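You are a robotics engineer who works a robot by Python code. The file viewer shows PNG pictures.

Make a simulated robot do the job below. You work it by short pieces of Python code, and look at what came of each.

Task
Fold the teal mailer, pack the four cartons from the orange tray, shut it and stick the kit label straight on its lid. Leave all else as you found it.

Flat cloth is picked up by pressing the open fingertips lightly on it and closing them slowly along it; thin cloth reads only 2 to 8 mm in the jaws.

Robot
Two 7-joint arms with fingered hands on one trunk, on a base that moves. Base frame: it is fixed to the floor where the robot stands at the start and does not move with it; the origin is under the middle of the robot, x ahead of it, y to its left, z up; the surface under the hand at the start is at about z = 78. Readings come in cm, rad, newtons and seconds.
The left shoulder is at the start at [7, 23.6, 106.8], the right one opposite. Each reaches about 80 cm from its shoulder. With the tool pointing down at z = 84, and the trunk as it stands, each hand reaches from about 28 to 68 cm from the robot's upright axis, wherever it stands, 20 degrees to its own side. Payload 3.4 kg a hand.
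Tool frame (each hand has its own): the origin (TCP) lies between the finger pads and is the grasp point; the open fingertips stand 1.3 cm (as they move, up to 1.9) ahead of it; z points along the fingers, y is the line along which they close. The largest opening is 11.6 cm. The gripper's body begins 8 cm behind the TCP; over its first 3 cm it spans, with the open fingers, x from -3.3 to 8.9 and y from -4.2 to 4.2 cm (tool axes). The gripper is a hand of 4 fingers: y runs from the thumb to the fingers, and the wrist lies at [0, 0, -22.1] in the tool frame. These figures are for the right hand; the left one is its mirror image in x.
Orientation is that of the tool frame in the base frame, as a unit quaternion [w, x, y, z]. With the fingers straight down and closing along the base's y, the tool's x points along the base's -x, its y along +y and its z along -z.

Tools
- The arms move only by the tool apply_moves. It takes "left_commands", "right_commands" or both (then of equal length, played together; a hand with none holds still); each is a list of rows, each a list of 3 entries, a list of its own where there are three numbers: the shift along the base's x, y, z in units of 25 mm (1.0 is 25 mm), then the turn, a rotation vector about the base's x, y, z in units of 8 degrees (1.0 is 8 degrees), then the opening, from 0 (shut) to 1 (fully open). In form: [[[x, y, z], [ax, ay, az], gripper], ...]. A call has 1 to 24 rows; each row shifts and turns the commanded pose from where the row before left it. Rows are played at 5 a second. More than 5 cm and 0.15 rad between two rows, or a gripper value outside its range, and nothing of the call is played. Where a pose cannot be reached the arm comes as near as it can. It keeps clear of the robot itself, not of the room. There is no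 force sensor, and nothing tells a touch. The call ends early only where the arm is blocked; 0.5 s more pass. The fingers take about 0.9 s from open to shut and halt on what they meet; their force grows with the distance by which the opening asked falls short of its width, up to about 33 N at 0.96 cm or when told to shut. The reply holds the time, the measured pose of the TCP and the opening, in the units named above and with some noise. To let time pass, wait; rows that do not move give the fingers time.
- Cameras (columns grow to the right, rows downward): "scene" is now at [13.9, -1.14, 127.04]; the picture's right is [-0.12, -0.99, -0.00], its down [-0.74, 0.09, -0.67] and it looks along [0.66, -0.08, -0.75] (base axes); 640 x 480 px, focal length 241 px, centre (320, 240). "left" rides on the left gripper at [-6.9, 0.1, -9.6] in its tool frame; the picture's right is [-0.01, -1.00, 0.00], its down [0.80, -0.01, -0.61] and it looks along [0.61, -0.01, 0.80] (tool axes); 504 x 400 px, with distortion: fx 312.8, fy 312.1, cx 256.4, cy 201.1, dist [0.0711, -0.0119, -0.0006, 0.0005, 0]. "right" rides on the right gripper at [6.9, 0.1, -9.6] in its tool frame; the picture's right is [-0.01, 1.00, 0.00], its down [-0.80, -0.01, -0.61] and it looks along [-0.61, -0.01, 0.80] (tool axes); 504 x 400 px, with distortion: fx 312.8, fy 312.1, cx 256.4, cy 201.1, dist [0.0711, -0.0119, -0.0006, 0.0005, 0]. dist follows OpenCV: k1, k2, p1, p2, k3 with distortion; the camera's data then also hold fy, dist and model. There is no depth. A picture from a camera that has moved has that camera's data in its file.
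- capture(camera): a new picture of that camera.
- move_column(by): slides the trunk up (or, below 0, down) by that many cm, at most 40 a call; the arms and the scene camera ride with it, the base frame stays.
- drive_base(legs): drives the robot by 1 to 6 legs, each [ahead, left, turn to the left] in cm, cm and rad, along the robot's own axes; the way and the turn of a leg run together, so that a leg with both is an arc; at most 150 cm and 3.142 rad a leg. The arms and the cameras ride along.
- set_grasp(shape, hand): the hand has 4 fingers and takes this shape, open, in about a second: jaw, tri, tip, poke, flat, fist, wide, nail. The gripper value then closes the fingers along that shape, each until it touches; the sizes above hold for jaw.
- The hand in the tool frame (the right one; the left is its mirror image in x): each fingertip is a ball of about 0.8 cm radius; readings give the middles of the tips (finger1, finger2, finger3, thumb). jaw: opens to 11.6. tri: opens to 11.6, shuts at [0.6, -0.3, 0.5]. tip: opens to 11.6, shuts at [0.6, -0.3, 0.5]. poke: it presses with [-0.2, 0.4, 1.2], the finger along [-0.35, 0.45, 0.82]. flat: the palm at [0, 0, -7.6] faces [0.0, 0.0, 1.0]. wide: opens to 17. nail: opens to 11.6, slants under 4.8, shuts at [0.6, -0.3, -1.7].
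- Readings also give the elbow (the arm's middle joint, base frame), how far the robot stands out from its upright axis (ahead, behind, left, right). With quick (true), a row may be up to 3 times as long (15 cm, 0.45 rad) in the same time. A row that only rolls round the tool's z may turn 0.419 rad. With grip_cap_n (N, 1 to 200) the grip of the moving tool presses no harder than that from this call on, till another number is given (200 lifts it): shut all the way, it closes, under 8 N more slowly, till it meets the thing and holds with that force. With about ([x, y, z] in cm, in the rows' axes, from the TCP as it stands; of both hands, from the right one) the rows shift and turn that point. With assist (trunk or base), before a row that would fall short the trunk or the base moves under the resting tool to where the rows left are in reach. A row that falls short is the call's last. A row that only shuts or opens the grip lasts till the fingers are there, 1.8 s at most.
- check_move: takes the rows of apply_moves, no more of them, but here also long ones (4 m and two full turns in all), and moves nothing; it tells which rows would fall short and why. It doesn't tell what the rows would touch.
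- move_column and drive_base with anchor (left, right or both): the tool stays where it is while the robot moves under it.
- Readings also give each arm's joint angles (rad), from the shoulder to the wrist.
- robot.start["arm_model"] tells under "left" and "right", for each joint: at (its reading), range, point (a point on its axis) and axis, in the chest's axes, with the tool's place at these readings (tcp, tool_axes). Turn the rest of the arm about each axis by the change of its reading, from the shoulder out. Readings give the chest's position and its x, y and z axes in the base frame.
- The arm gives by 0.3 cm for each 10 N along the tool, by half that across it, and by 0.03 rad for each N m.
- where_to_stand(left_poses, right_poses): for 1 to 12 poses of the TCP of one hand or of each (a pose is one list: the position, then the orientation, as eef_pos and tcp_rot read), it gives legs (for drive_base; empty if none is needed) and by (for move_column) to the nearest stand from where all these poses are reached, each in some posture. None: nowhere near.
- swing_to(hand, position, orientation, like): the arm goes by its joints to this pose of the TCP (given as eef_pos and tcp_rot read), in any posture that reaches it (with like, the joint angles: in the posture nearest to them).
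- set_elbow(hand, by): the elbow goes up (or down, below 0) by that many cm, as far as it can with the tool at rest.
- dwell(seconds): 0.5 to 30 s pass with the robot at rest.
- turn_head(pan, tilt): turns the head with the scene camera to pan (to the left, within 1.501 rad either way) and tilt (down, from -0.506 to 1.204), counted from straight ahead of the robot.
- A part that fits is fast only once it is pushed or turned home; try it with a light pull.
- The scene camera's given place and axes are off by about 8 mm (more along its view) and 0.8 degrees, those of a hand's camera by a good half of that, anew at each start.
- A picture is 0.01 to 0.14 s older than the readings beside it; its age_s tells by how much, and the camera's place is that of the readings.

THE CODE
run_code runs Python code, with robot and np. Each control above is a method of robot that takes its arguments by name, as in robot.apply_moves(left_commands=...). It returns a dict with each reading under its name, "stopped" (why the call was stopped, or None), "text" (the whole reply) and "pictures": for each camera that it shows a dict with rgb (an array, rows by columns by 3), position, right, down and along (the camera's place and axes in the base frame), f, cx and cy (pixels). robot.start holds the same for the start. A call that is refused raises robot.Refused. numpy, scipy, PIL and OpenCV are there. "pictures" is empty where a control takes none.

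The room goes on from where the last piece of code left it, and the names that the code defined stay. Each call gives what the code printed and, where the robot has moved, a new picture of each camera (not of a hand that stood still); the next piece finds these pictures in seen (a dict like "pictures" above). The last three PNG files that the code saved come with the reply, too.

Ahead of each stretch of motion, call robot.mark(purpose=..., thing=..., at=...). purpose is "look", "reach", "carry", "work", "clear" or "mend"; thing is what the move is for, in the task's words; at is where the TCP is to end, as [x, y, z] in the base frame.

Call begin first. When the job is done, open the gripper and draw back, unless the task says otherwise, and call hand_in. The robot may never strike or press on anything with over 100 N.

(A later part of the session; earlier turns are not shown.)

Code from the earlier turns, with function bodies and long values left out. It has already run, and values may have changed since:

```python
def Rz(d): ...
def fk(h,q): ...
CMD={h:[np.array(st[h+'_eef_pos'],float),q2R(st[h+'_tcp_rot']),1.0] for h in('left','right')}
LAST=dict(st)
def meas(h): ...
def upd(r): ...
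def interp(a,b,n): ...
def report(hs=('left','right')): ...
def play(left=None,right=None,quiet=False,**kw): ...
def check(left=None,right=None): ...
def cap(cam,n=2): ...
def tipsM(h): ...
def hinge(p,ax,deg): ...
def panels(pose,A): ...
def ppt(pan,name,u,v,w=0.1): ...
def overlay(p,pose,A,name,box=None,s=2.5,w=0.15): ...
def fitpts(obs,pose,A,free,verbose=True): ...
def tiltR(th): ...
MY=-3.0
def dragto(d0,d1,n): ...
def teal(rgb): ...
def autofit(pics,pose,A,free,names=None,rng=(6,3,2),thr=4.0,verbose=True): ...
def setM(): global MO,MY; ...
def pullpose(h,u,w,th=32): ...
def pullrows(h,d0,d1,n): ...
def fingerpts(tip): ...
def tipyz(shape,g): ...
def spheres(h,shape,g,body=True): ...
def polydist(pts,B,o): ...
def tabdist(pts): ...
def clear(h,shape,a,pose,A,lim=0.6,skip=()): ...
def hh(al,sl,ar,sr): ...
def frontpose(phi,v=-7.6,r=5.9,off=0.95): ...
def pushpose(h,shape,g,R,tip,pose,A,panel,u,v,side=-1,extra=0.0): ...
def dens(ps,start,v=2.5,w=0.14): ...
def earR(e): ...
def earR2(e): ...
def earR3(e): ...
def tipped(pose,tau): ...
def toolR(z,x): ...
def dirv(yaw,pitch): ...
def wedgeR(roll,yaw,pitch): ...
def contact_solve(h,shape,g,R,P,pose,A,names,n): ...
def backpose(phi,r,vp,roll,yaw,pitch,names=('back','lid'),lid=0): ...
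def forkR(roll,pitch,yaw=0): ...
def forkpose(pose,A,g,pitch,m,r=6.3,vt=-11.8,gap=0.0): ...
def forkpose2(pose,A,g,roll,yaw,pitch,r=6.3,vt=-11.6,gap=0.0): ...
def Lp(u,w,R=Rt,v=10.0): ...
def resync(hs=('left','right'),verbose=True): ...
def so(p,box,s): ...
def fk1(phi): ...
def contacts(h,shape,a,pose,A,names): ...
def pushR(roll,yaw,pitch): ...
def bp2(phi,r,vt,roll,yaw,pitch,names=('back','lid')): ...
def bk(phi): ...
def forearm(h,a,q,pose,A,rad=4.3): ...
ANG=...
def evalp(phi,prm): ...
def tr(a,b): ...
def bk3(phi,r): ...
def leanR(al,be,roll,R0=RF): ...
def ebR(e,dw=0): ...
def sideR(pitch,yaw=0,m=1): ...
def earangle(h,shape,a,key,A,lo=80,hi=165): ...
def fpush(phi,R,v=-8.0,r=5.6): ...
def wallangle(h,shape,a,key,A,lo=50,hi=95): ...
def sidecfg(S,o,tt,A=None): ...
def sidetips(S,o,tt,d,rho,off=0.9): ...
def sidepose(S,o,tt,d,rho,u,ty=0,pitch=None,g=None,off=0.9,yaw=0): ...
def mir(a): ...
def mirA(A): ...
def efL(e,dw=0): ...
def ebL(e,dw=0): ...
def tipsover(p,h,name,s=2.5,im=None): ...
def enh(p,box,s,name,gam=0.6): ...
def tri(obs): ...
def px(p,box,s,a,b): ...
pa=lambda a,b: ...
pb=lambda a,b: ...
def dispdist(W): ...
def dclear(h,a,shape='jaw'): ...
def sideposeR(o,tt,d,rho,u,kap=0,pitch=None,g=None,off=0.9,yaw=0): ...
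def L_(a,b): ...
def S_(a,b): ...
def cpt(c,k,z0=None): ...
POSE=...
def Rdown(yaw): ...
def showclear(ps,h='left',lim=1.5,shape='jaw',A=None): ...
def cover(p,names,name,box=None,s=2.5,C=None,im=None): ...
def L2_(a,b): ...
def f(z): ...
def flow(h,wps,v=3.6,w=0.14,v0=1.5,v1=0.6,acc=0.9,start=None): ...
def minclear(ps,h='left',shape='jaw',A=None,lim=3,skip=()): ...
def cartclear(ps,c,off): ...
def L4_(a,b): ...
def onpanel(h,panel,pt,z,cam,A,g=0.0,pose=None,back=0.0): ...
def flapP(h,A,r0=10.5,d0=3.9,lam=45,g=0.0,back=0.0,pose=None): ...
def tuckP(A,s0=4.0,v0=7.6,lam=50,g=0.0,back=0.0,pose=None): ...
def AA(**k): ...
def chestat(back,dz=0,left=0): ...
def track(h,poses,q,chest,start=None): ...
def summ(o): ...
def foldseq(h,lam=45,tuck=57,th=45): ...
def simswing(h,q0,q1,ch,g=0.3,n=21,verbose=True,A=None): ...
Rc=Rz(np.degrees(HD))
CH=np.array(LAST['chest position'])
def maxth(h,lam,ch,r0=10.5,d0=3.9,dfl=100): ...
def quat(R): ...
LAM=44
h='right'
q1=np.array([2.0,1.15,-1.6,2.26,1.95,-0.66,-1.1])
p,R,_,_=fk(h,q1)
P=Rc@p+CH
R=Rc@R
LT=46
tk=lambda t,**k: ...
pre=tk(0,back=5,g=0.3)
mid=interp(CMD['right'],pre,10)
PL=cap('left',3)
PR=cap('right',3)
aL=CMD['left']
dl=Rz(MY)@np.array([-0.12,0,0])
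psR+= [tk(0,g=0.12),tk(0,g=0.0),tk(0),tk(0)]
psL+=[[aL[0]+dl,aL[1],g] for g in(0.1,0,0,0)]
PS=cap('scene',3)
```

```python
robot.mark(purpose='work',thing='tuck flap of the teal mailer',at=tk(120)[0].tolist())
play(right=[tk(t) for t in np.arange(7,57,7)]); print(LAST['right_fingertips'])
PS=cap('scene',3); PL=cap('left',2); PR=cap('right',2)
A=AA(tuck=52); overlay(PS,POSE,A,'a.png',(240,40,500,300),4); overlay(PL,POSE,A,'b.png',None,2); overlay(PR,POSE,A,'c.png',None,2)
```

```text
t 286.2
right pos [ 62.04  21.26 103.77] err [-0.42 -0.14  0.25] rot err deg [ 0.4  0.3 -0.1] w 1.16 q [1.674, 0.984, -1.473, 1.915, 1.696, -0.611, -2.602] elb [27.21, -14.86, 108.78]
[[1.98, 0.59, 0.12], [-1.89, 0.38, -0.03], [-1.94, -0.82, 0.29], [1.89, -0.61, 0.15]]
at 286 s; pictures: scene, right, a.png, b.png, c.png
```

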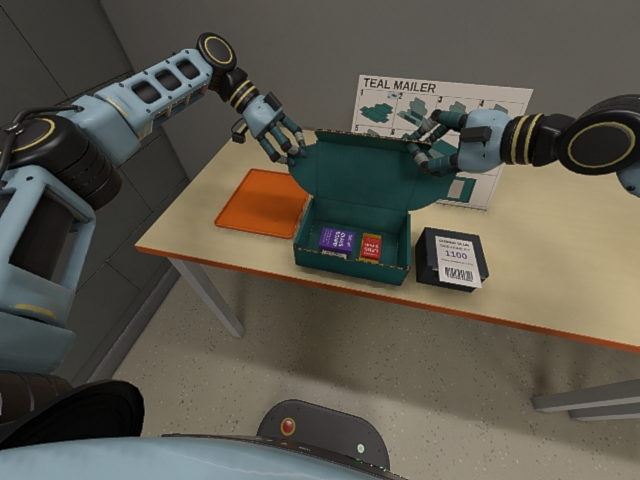

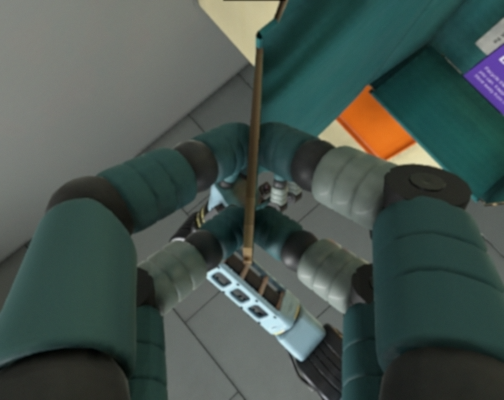

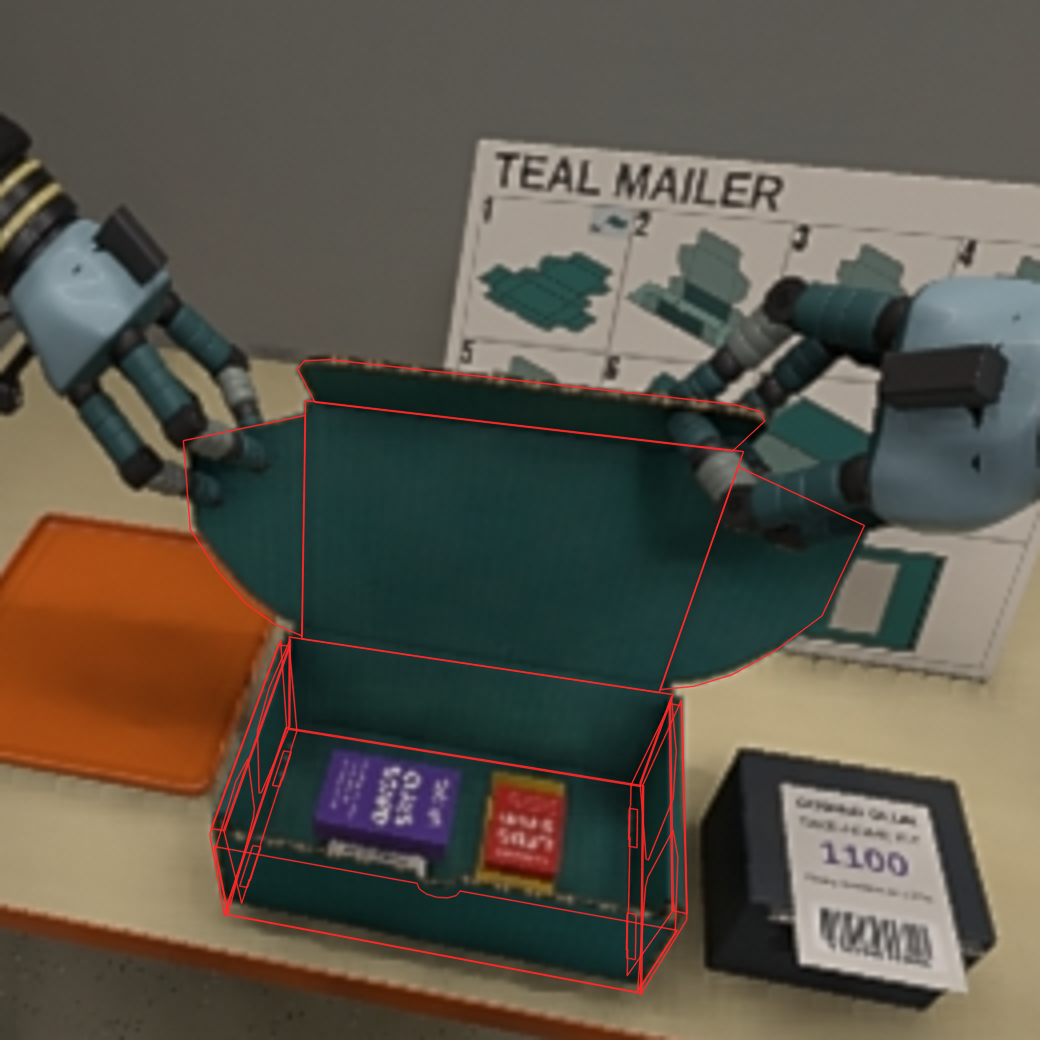

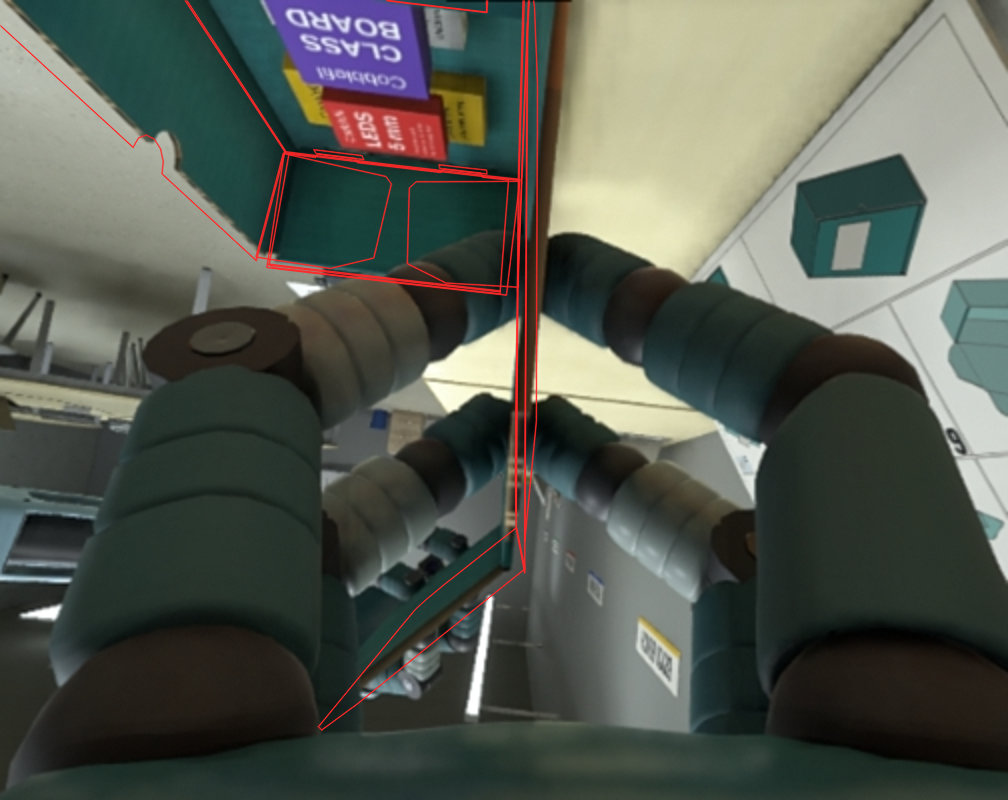

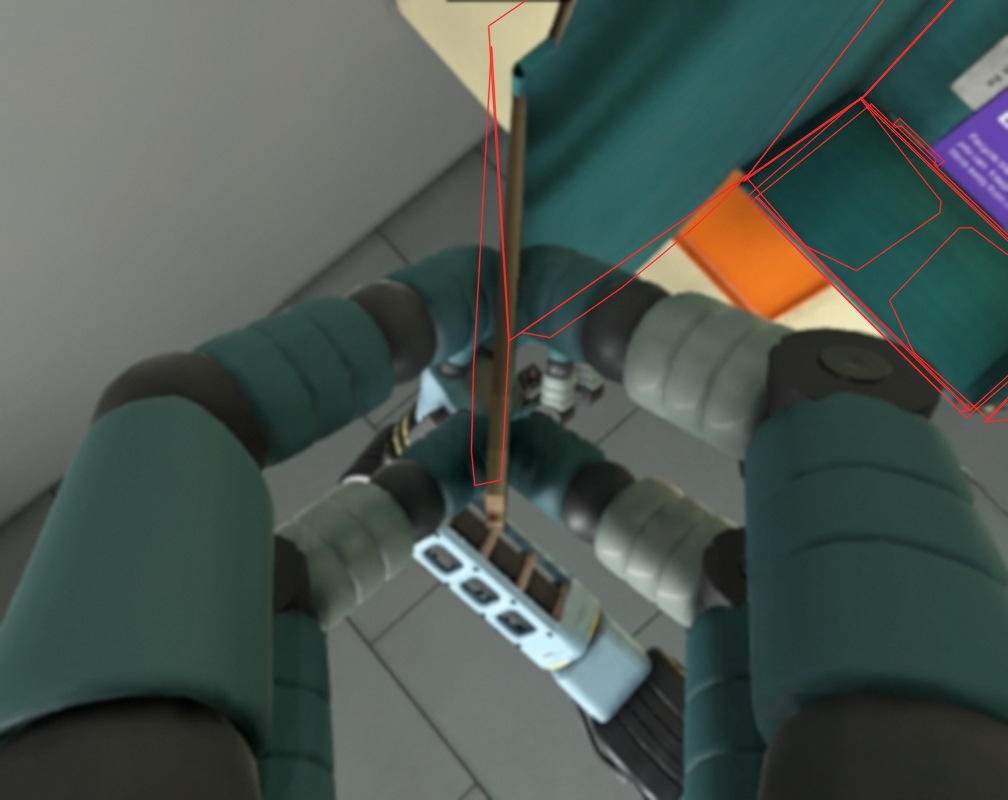

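```python
def tk2(t,off=0.45,**k):
    a=tk(t,**k); a[0]=a[0]+Rz(MY)@np.array([off,0,-0.1]); return a
ps=[tk2(t,min(0.45,0.15*(i+1))) for i,t in enumerate(np.arange(63,120,7))]
check(right=ps+[tk2(126),tk2(133)])
play(right=ps); print(LAST['right_fingertips'])
PS=cap('scene',3); PL=cap('left',2); PR=cap('right',2)
A=AA(tuck=108,lid=3,back=85); po=POSE+[0.8,0,0,0,0,0]; overlay(PS,po,A,'a.png',(240,40,500,300),4); overlay(PL,po,A,'b.png',None,2); overlay(PR,po,A,'c.png',None,2)
```

```text
right 11 rows: every row is in reach
right fingertips at the last pose, as now bent (base frame): [[63.7, 19.9, 98.4], [61.5, 22.6, 96.9], [60.9, 22.7, 97.9], [63.0, 19.9, 99.4]]
t 288.8
right pos [61.52 21.31 99.19] err [-0.71 -0.1   0.36] rot err deg [ 0.1 -0.1  0.3] w 1.17 q [0.44, 0.747, -0.646, 1.943, -0.195, 0.138, -2.342] elb [21.47, -10.69, 88.47]
[[1.98, 0.59, 0.12], [-1.89, 0.38, -0.03], [-1.9, -0.73, 0.1], [1.89, -0.61, 0.15]]
at 289 s; pictures: scene, right, a.png, b.png, c.png
```

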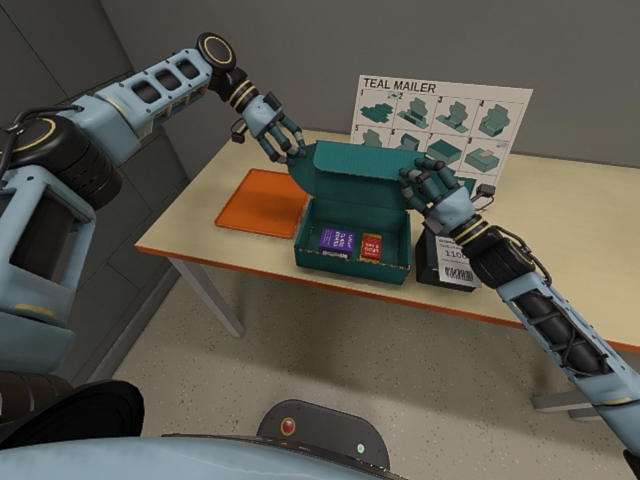

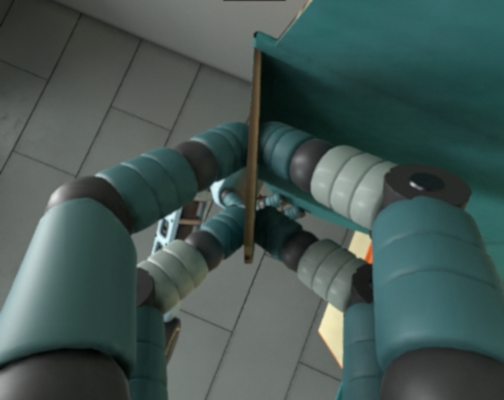

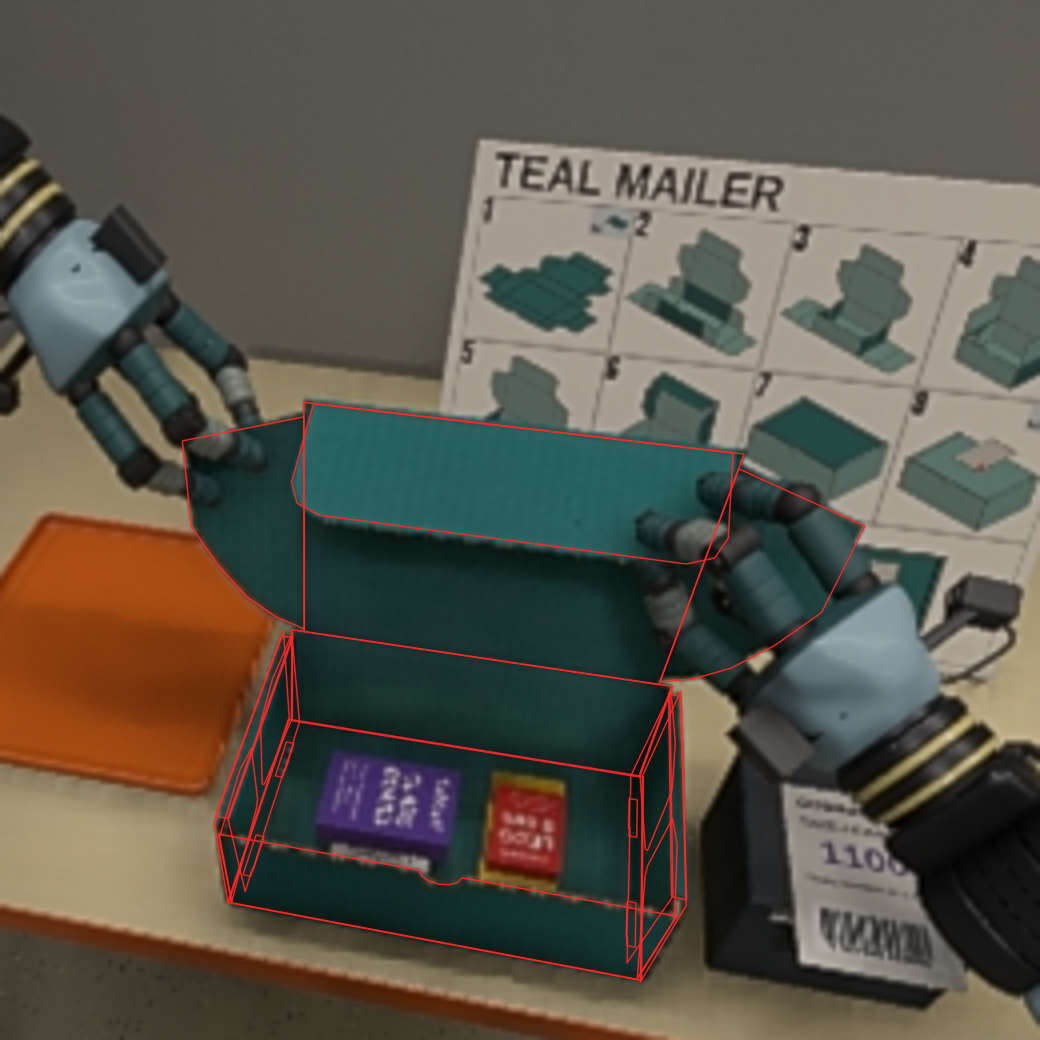

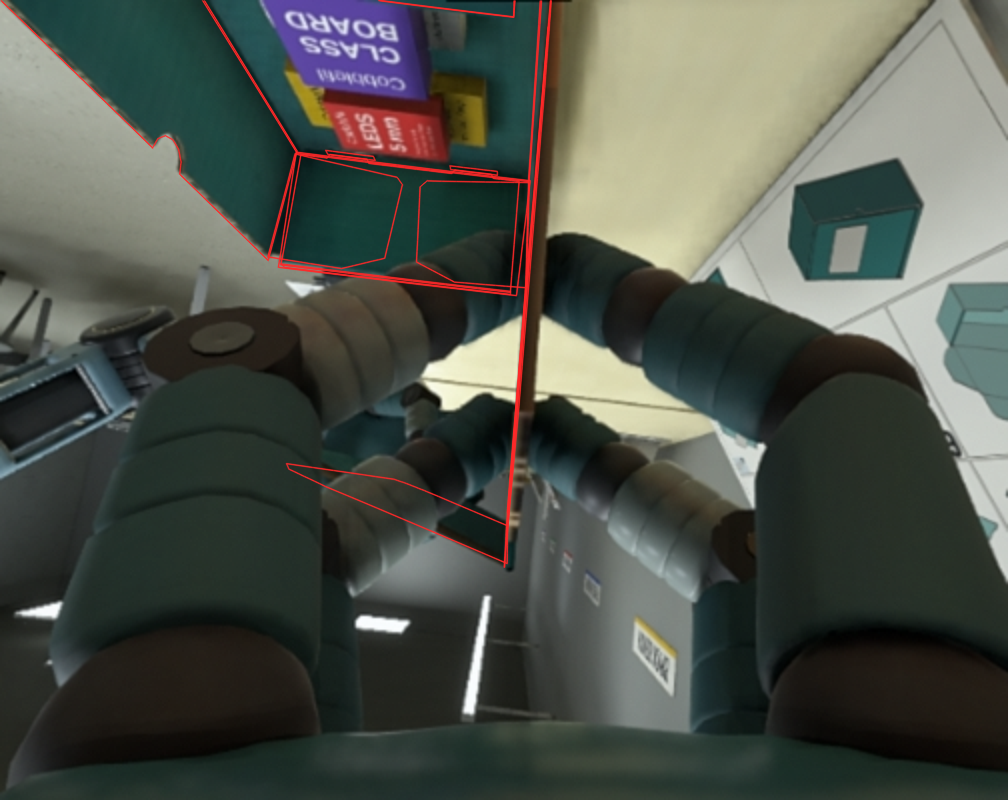

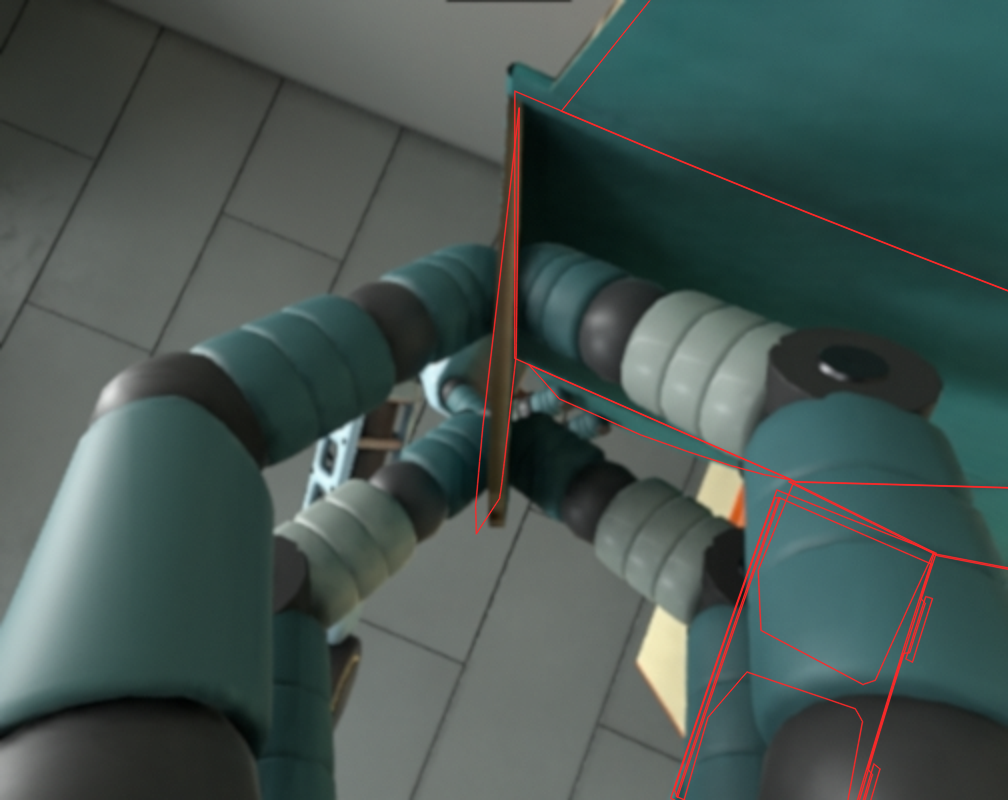

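```python
po=POSE+[0.8,0,0,0,0,0]; A1=AA(tuck=54,lid=3,back=85)
back_=[tk2(t,0.4) for t in(110,100,90,80,70,58)]
fsq=[flapP('right',AA(d=d,lid=3,back=85),lam=LAM,pose=po) for d in(0,25,50,75,98)]+[flapP('right',AA(d=98,lid=l,back=89),lam=LAM,pose=po) for l in(15,30,48)]
check(right=back_+[tk2(58,0.4,back=5),flapP('right',A1,lam=LAM,back=5,pose=po)]+fsq)
```

```text
right 16 rows: every row is in reach
right fingertips at the last pose, as now bent (base frame): [[53.3, 20.2, 88.4], [53.1, 19.6, 92.2], [53.0, 18.5, 92.1], [53.1, 19.0, 88.3]]
at 289 s; pictures: scene
```

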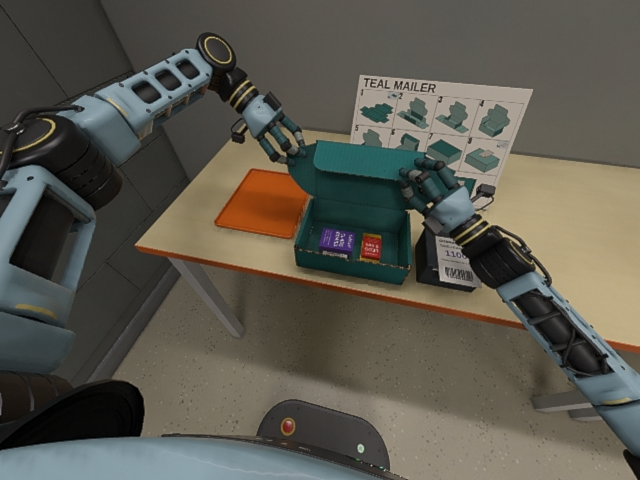

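```python
robot.mark(purpose='clear',thing='tuck flap of the teal mailer',at=tk2(60,0.4,back=5)[0].tolist())
ps=[tk2(t,0.4) for t in np.linspace(111.5,62,8)]+[tk2(60,0.4,g=0.15),tk2(60,0.4,g=0.28),tk2(60,0.4,g=0.3,back=1.5),tk2(60,0.4,g=0.3,back=3.5),tk2(60,0.4,g=0.3,back=5.2)]
play(right=ps)
PS=cap('scene',3); PL=cap('left',2); PR=cap('right',2)
po,A=autofit([PS,PR],po,A1,['x','y','yaw','back','lid','tuck'],names=['lid','tuck','dR','back','oR','sR','front'],rng=(4,2,2))
overlay(PS,po,A,'a.png',(240,40,500,300),4); overlay(PL,po,A,'b.png',None,2); overlay(PR,po,A,'c.png',None,2)
```

```text
t 293.2
right pos [ 59.06  17.78 105.55] err [-0.47 -0.04  0.25] rot err deg [ 0.1 -0.1  0.1] w 3.54 q [1.948, 1.157, -1.749, 2.047, 1.852, -0.497, -2.74] elb [22.38, -17.54, 111.6]
75 pts {'x': (56.75, 0.08), 'y': (29.87, 0.05), 'yaw': (-1.56, 0.37), 'back': (83.8, 2.72), 'lid': (10.82, 8.03), 'tuck': (49.83, 14.59)} med 0.23
at 293 s; pictures: scene, right, a.png, b.png, c.png
```

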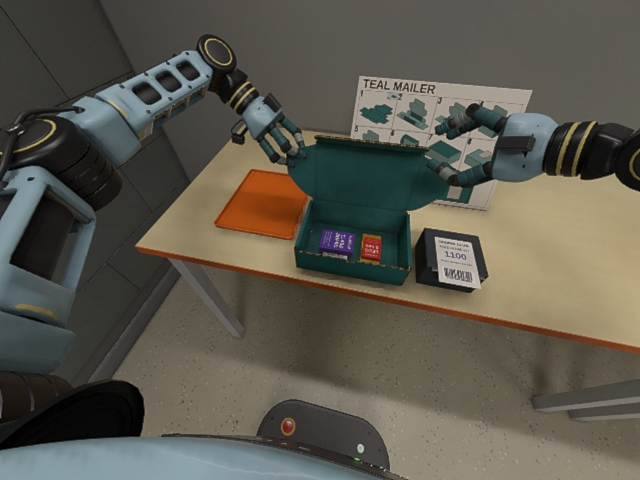

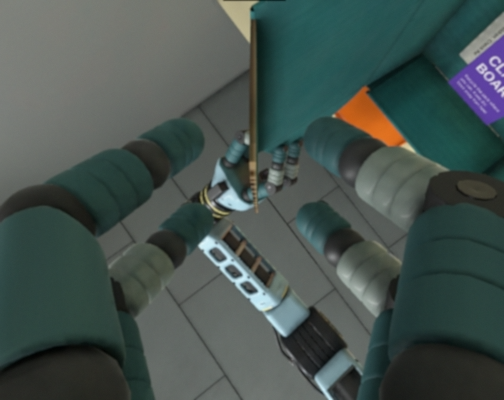

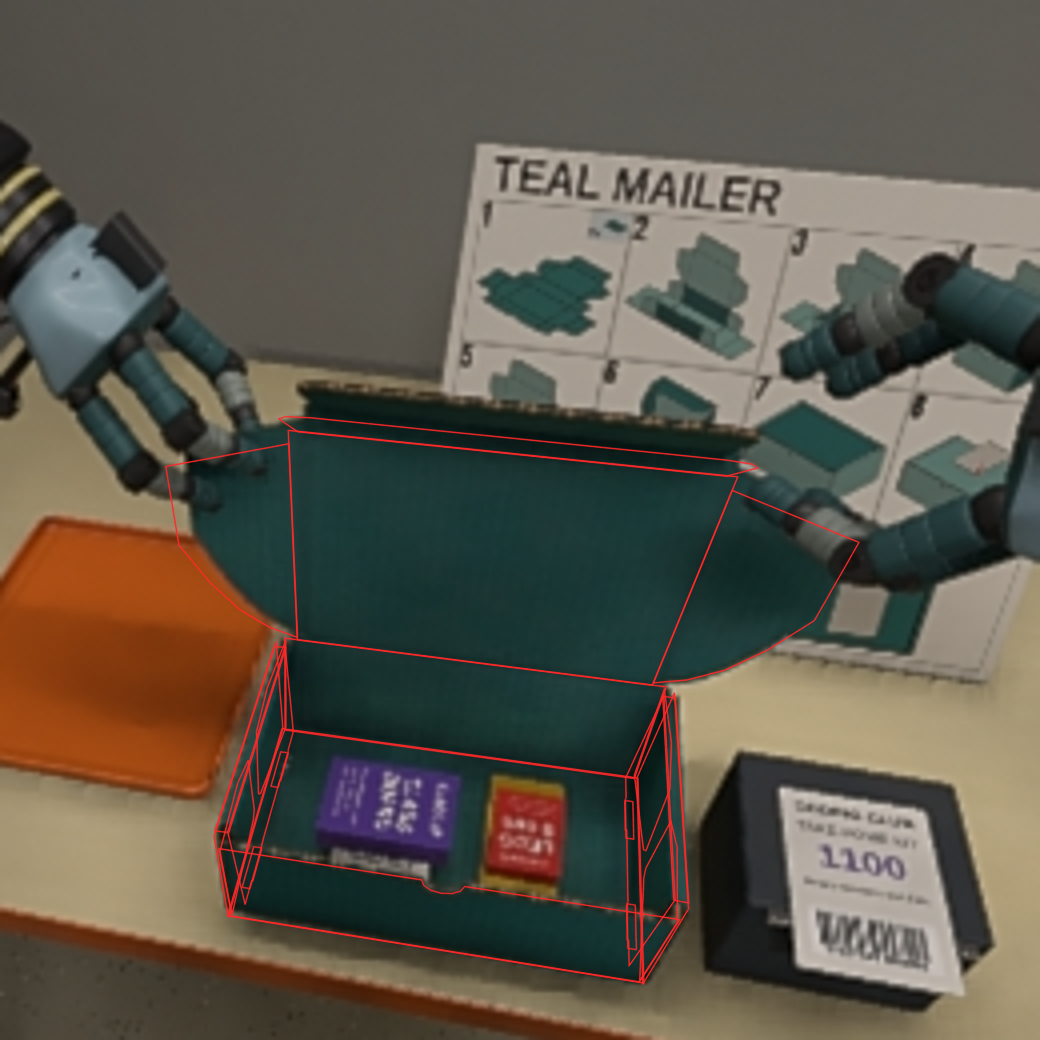

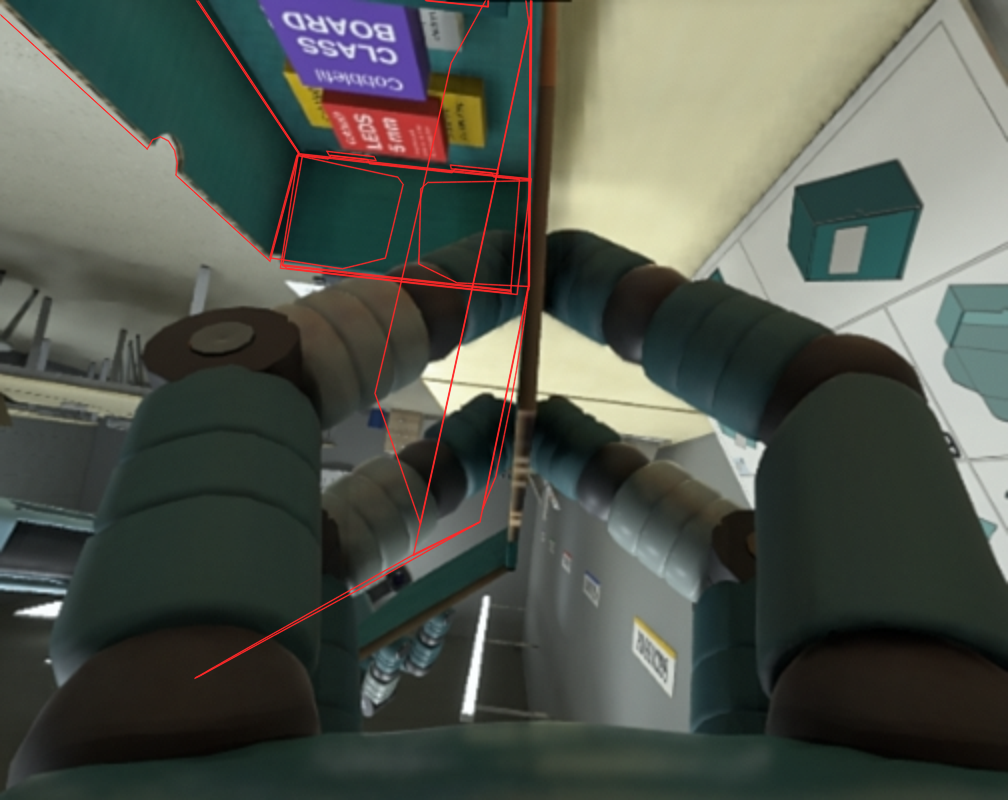

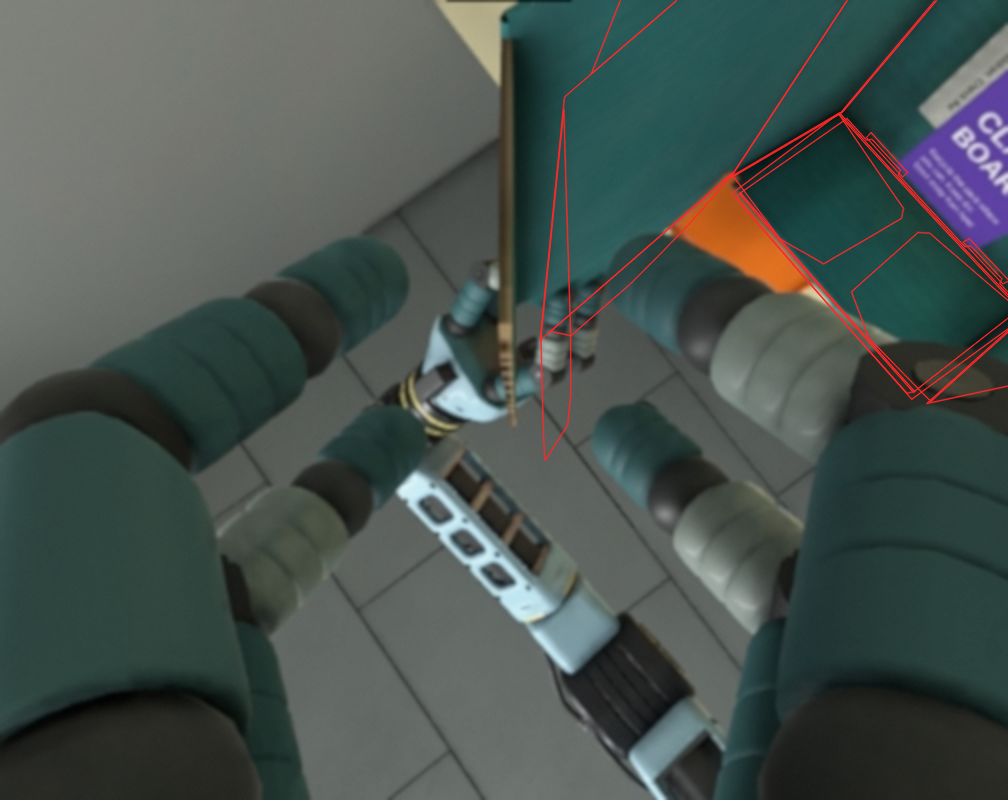

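```python
def q_(p,s,k,u,v,a,b,box=(0,0)): return (p,k,u,v,box[0]+(a+.5)/s-.5,box[1]+(b+.5)/s-.5)
obs=[q_(PR,2,'lid',30.38,-11,505,15),q_(PR,2,'lid',30.38,11,516,303),q_(PR,2,'tuck',37.38,9.3,514,424),q_(PR,2,'back',15.38,11.82,732,175),
     q_(PL,2,'lid',30.38,-11,510,570),q_(PL,2,'front',-15.38,-11.82,272,258),q_(PL,2,'front',-14.31,0,165,134)]
po,A=fitpts(obs,POSE+[0.7,0,0,0,0,0],AA(tuck=57,lid=1,back=85),['x','y','yaw','back','lid','tuck'])
po2,A2=autofit([PS],po,A,['x','y','yaw'],names=['lid','tuck','dR','back','oR','sR','front'],rng=(2,2))
overlay(PS,po,A,'a.png',(240,40,500,300),4); overlay(PL,po,A,'b.png',None,2); overlay(PR,po,A,'c.png',None,2)
```

```text
{'x': (56.74, 0.13), 'y': (29.76, 0.09), 'yaw': (-2.68, 0.34), 'back': (85.77, 1.64), 'lid': (-0.81, 2.24), 'tuck': (58.8, 1.35)} res [  0.4   0.2  -1.4   0.6  -0.   -0.2  -0.7   0.4   2.2 -21.9  -3.6   1.    0.6   2.8]
74 pts {'x': (56.74, 0.08), 'y': (29.86, 0.05), 'yaw': (-1.72, 0.4)} med 0.26
at 293 s; pictures: a.png, b.png, c.png
```

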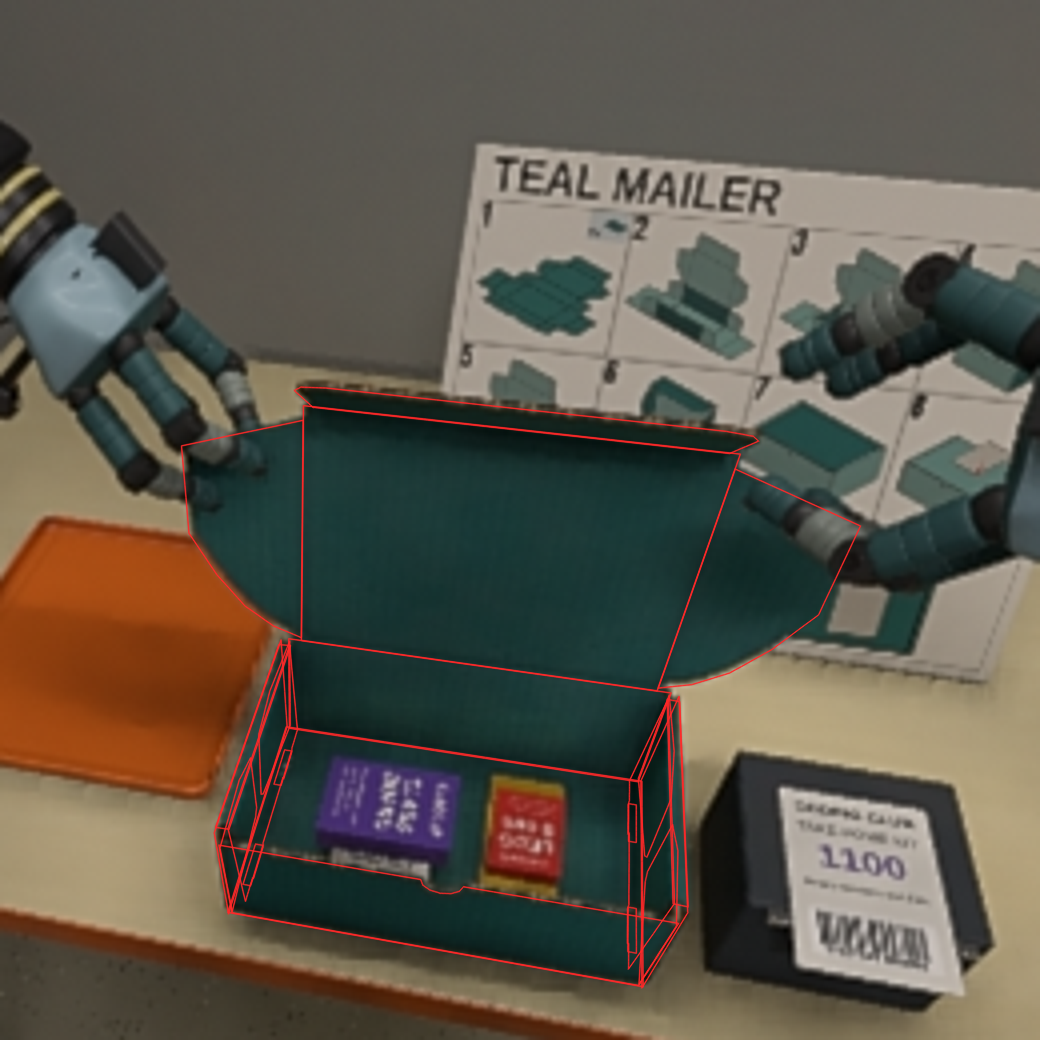

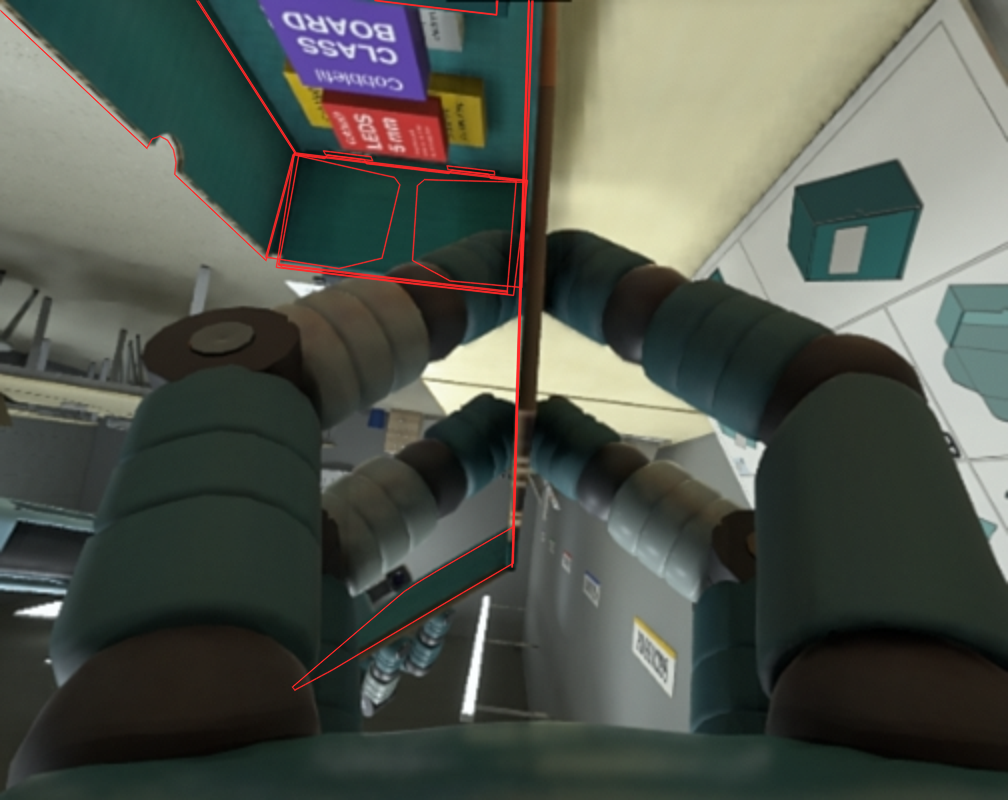

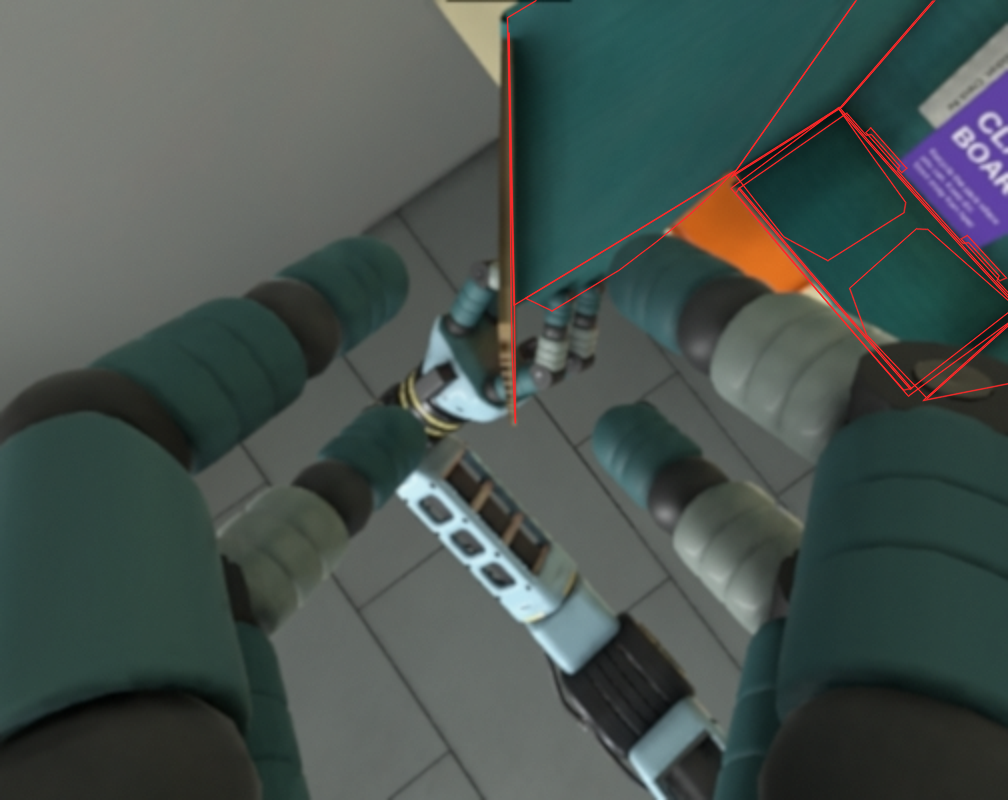

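```python
POSE[:]=[56.74,29.8,78.03,-2.6,0,0]; setM(); ANG.update(back=85.5,lid=-0.5,tuck=58)
pre=flapP('right',ANG,lam=LAM,back=4.6,g=0.3); pre[0]=pre[0]+[0.3,0,0]
mid=interp(CMD['right'],pre,10)
ps=flow('right',[([62,13.2,103.6],mid[5][1],0.3),([65,11.6,101.2],pre[1],0.3),(pre[0],pre[1],0.3)],v=3.0,v1=1.0)
mc=minclear(ps,'right'); print(len(ps),mc); check(right=ps); assert all(v[0]>0.8 for v in mc.values())
robot.mark(purpose='reach',thing='right dust flap of the teal mailer',at=flapP('right',ANG,lam=LAM)[0].tolist())
play(right=ps)
PR=cap('right',3); overlay(PR,POSE,ANG,'c.png',None,2)
```

```text
9 {'tuck': (2.47, 'f--_0', 0), 'dR': (1.89, 'f++_0', 8)}
right 9 rows: every row is in reach
right fingertips at the last pose, as now bent (base frame): [[62.6, 9.8, 98.7], [63.0, 12.5, 101.3], [67.9, 12.3, 100.8], [67.6, 9.6, 98.2]]
t 295.5
right pos [ 65.41  10.71 100.03] err [-0.34 -0.23  0.15] rot err deg [ 0.4 -0.1  0.1] w 3.55 q [1.738, 0.511, -1.574, 0.696, 2.382, -1.637, -2.859] elb [35.56, -5.22, 111.14]
at 296 s; pictures: scene, right, c.png
```

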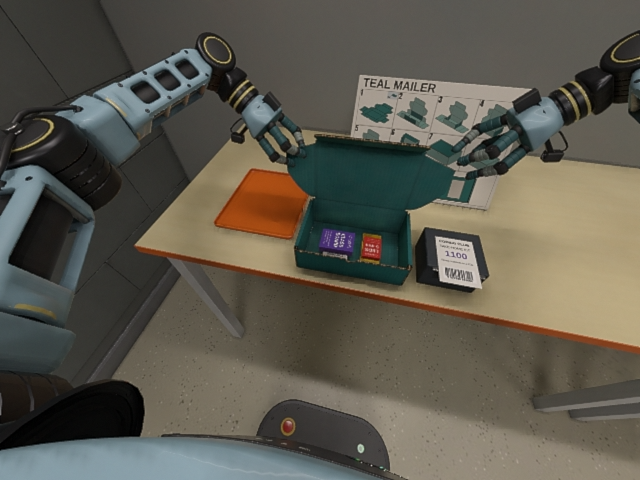

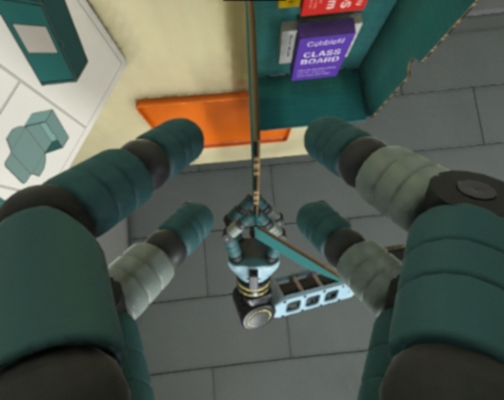

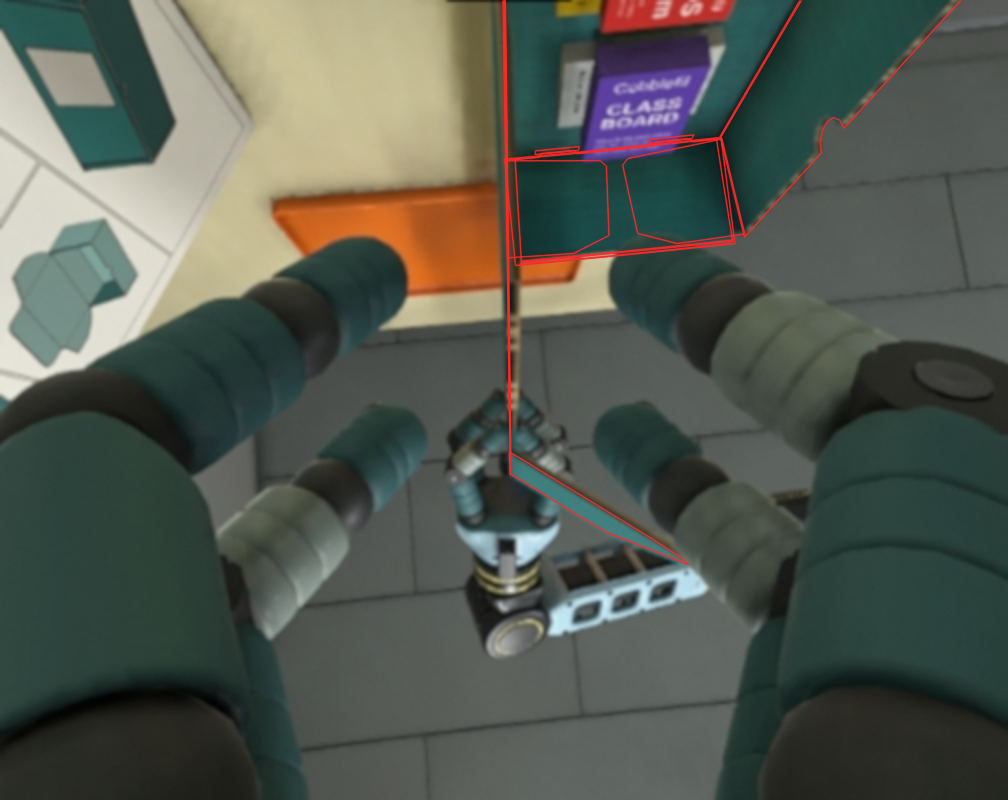

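```python
OFFR=np.array([0.33,0.2,-0.15])
def fR(A,g=0,back=0): a=flapP('right',A,lam=LAM,g=g,back=back); a[0]=a[0]+OFFR; return a
ps=interp(CMD['right'],fR(ANG,0.25),3)+[fR(ANG,g) for g in(0.1,0,0,0)]
play(right=ps); print(LAST['left_fingertips'],LAST['right_fingertips']); report(['left'])
PS=cap('scene',3); PL=cap('left',2); PR=cap('right',2)
overlay(PS,POSE,ANG,'a.png',(240,40,500,300),4); overlay(PL,POSE,ANG,'b.png',None,2); overlay(PR,POSE,ANG,'c.png',None,2)
def attach(h,panel,pose,A):
    "returns f(pose,A) -> commanded pose that keeps the hand rigid on the panel"
    B=panels(pose,A)[panel][0]; P,R=meas(h); off=CMD[h][0]-P; Rl=B[:3,:3].T@CMD[h][1]; Pl=B[:3,:3].T@(P-B[:3,3])
    print(h,'TCP on',panel,Pl.round(2),'off',off.round(2))
    def f(pose,A,g=0.0,back=0.0):
        B=panels(pose,A)[panel][0]; R=B[:3,:3]@Rl; return [B[:3,3]+B[:3,:3]@Pl+off-R[:,2]*back,R,g]
    return f
HL=attach('left','dL',POSE,ANG); HR=attach('right','dR',POSE,ANG)
for d,l,b in[(50,-0.5,85.5),(100,-0.5,85.5),(97,20,88),(96,45,89),(96,50,89)]:
    A=AA(d=d,lid=l,back=b); print(d,l,clear('left','jaw',HL(POSE,A),POSE,A,1.2,skip=('dL',)),clear('right','jaw',HR(POSE,A),POSE,A,1.2,skip=('dR',)),dclear('right',HR(POSE,A)),hh(HL(POSE,A),'jaw',HR(POSE,A),'jaw'))
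seq=[AA(d=d) for d in np.linspace(12,100,8)]+[AA(d=98,lid=l,back=min(89,85.5+l/4)) for l in np.linspace(6,48,8)]
check(left=[HL(POSE,A) for A in seq],right=[HR(POSE,A) for A in seq])
```

```text
t 298.7
right pos [65.27 14.33 96.57] err [-0.37 -0.02  0.14] rot err deg [ 0.2 -0.2  0.1] w 0.0 q [1.672, 0.538, -1.56, 0.862, 2.351, -1.496, -2.801] elb [35.56, -6.08, 109.58]
[[-1.9, 0.54, 0.08], [1.87, 0.69, 0.19], [1.95, -0.58, 0.09], [-1.97, -0.7, 0.17]] [[1.89, 0.74, 0.37], [-1.94, 0.7, 0.4], [-1.83, -0.4, 0.42], [1.88, -0.37, 0.28]]
left pos [66.76 44.4  96.5 ] err [ 0.08 -0.1  -0.05] rot err deg [-0.1  0.3  0.2] w 1.03 q [1.674, 0.651, -1.56, 0.909, 2.353, -1.529, -2.796] elb [39.32, 67.1, 109.27]
left TCP on dL [26.16 15.04  0.01] off [-0.08  0.1   0.05]
right TCP on dR [ 26.22 -15.07   0.14] off [ 0.37  0.02 -0.14]
50 -0.5 {} {} (8.5, 'f+-_0') (21.1, 'f++_5', 'f-+_5')
100 -0.5 {'tuck': (0.76, 'f++_9')} {'lid': (0.89, 'f-+_0'), 'tuck': (0.52, 'f-+_9')} (9.7, 'f+-_0') (5.2, 'wrist', 'wrist')
97 20 {'tuck': (0.87, 'f++_9')} {'lid': (1.02, 'f-+_0'), 'tuck': (0.8, 'f-+_9')} (7.4, 'f+-_0') (7.3, 'wrist', 'wrist')
96 45 {'tuck': (0.88, 'f++_9')} {'lid': (1.17, 'f-+_0'), 'tuck': (1.01, 'f-+_9')} (2.2, 'f+-_5') (7.9, 'wrist', 'wrist')
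96 50 {'front': (1.13, 'f-+_7'), 'tuck': (0.87, 'f++_9'), 'efL': (1.2, 'f--_2'), 'oL': (0.8, 'f--_2'), 'sL': (0.8, 'f--_2'), 'iL': (0.92, 'f--_1')} {'front': (0.93, 'f++_8'), 'tuck': (1.04, 'f-+_9'), 'efR': (0.98, 'f+-_2'), 'oR': (0.59, 'f+-_3'), 'sR': (0.59, 'f+-_3'), 'iR': (0.71, 'f+-_1')} (1.1, 'f+-_5') (7.9, 'wrist', 'wrist')
left 16 rows: every row is in reach
left fingertips at the last pose, as now bent (base frame): [[54.5, 39.9, 88.4], [54.6, 40.2, 92.2], [54.4, 41.4, 92.1], [54.6, 41.1, 88.3]]
right 16 rows: every row is in reach
right fingertips at the last pose, as now bent (base frame): [[53.9, 20.2, 88.4], [53.8, 19.8, 92.2], [53.6, 18.6, 92.1], [53.7, 19.1, 88.3]]
at 299 s; pictures: scene, right, a.png, b.png, c.png
```

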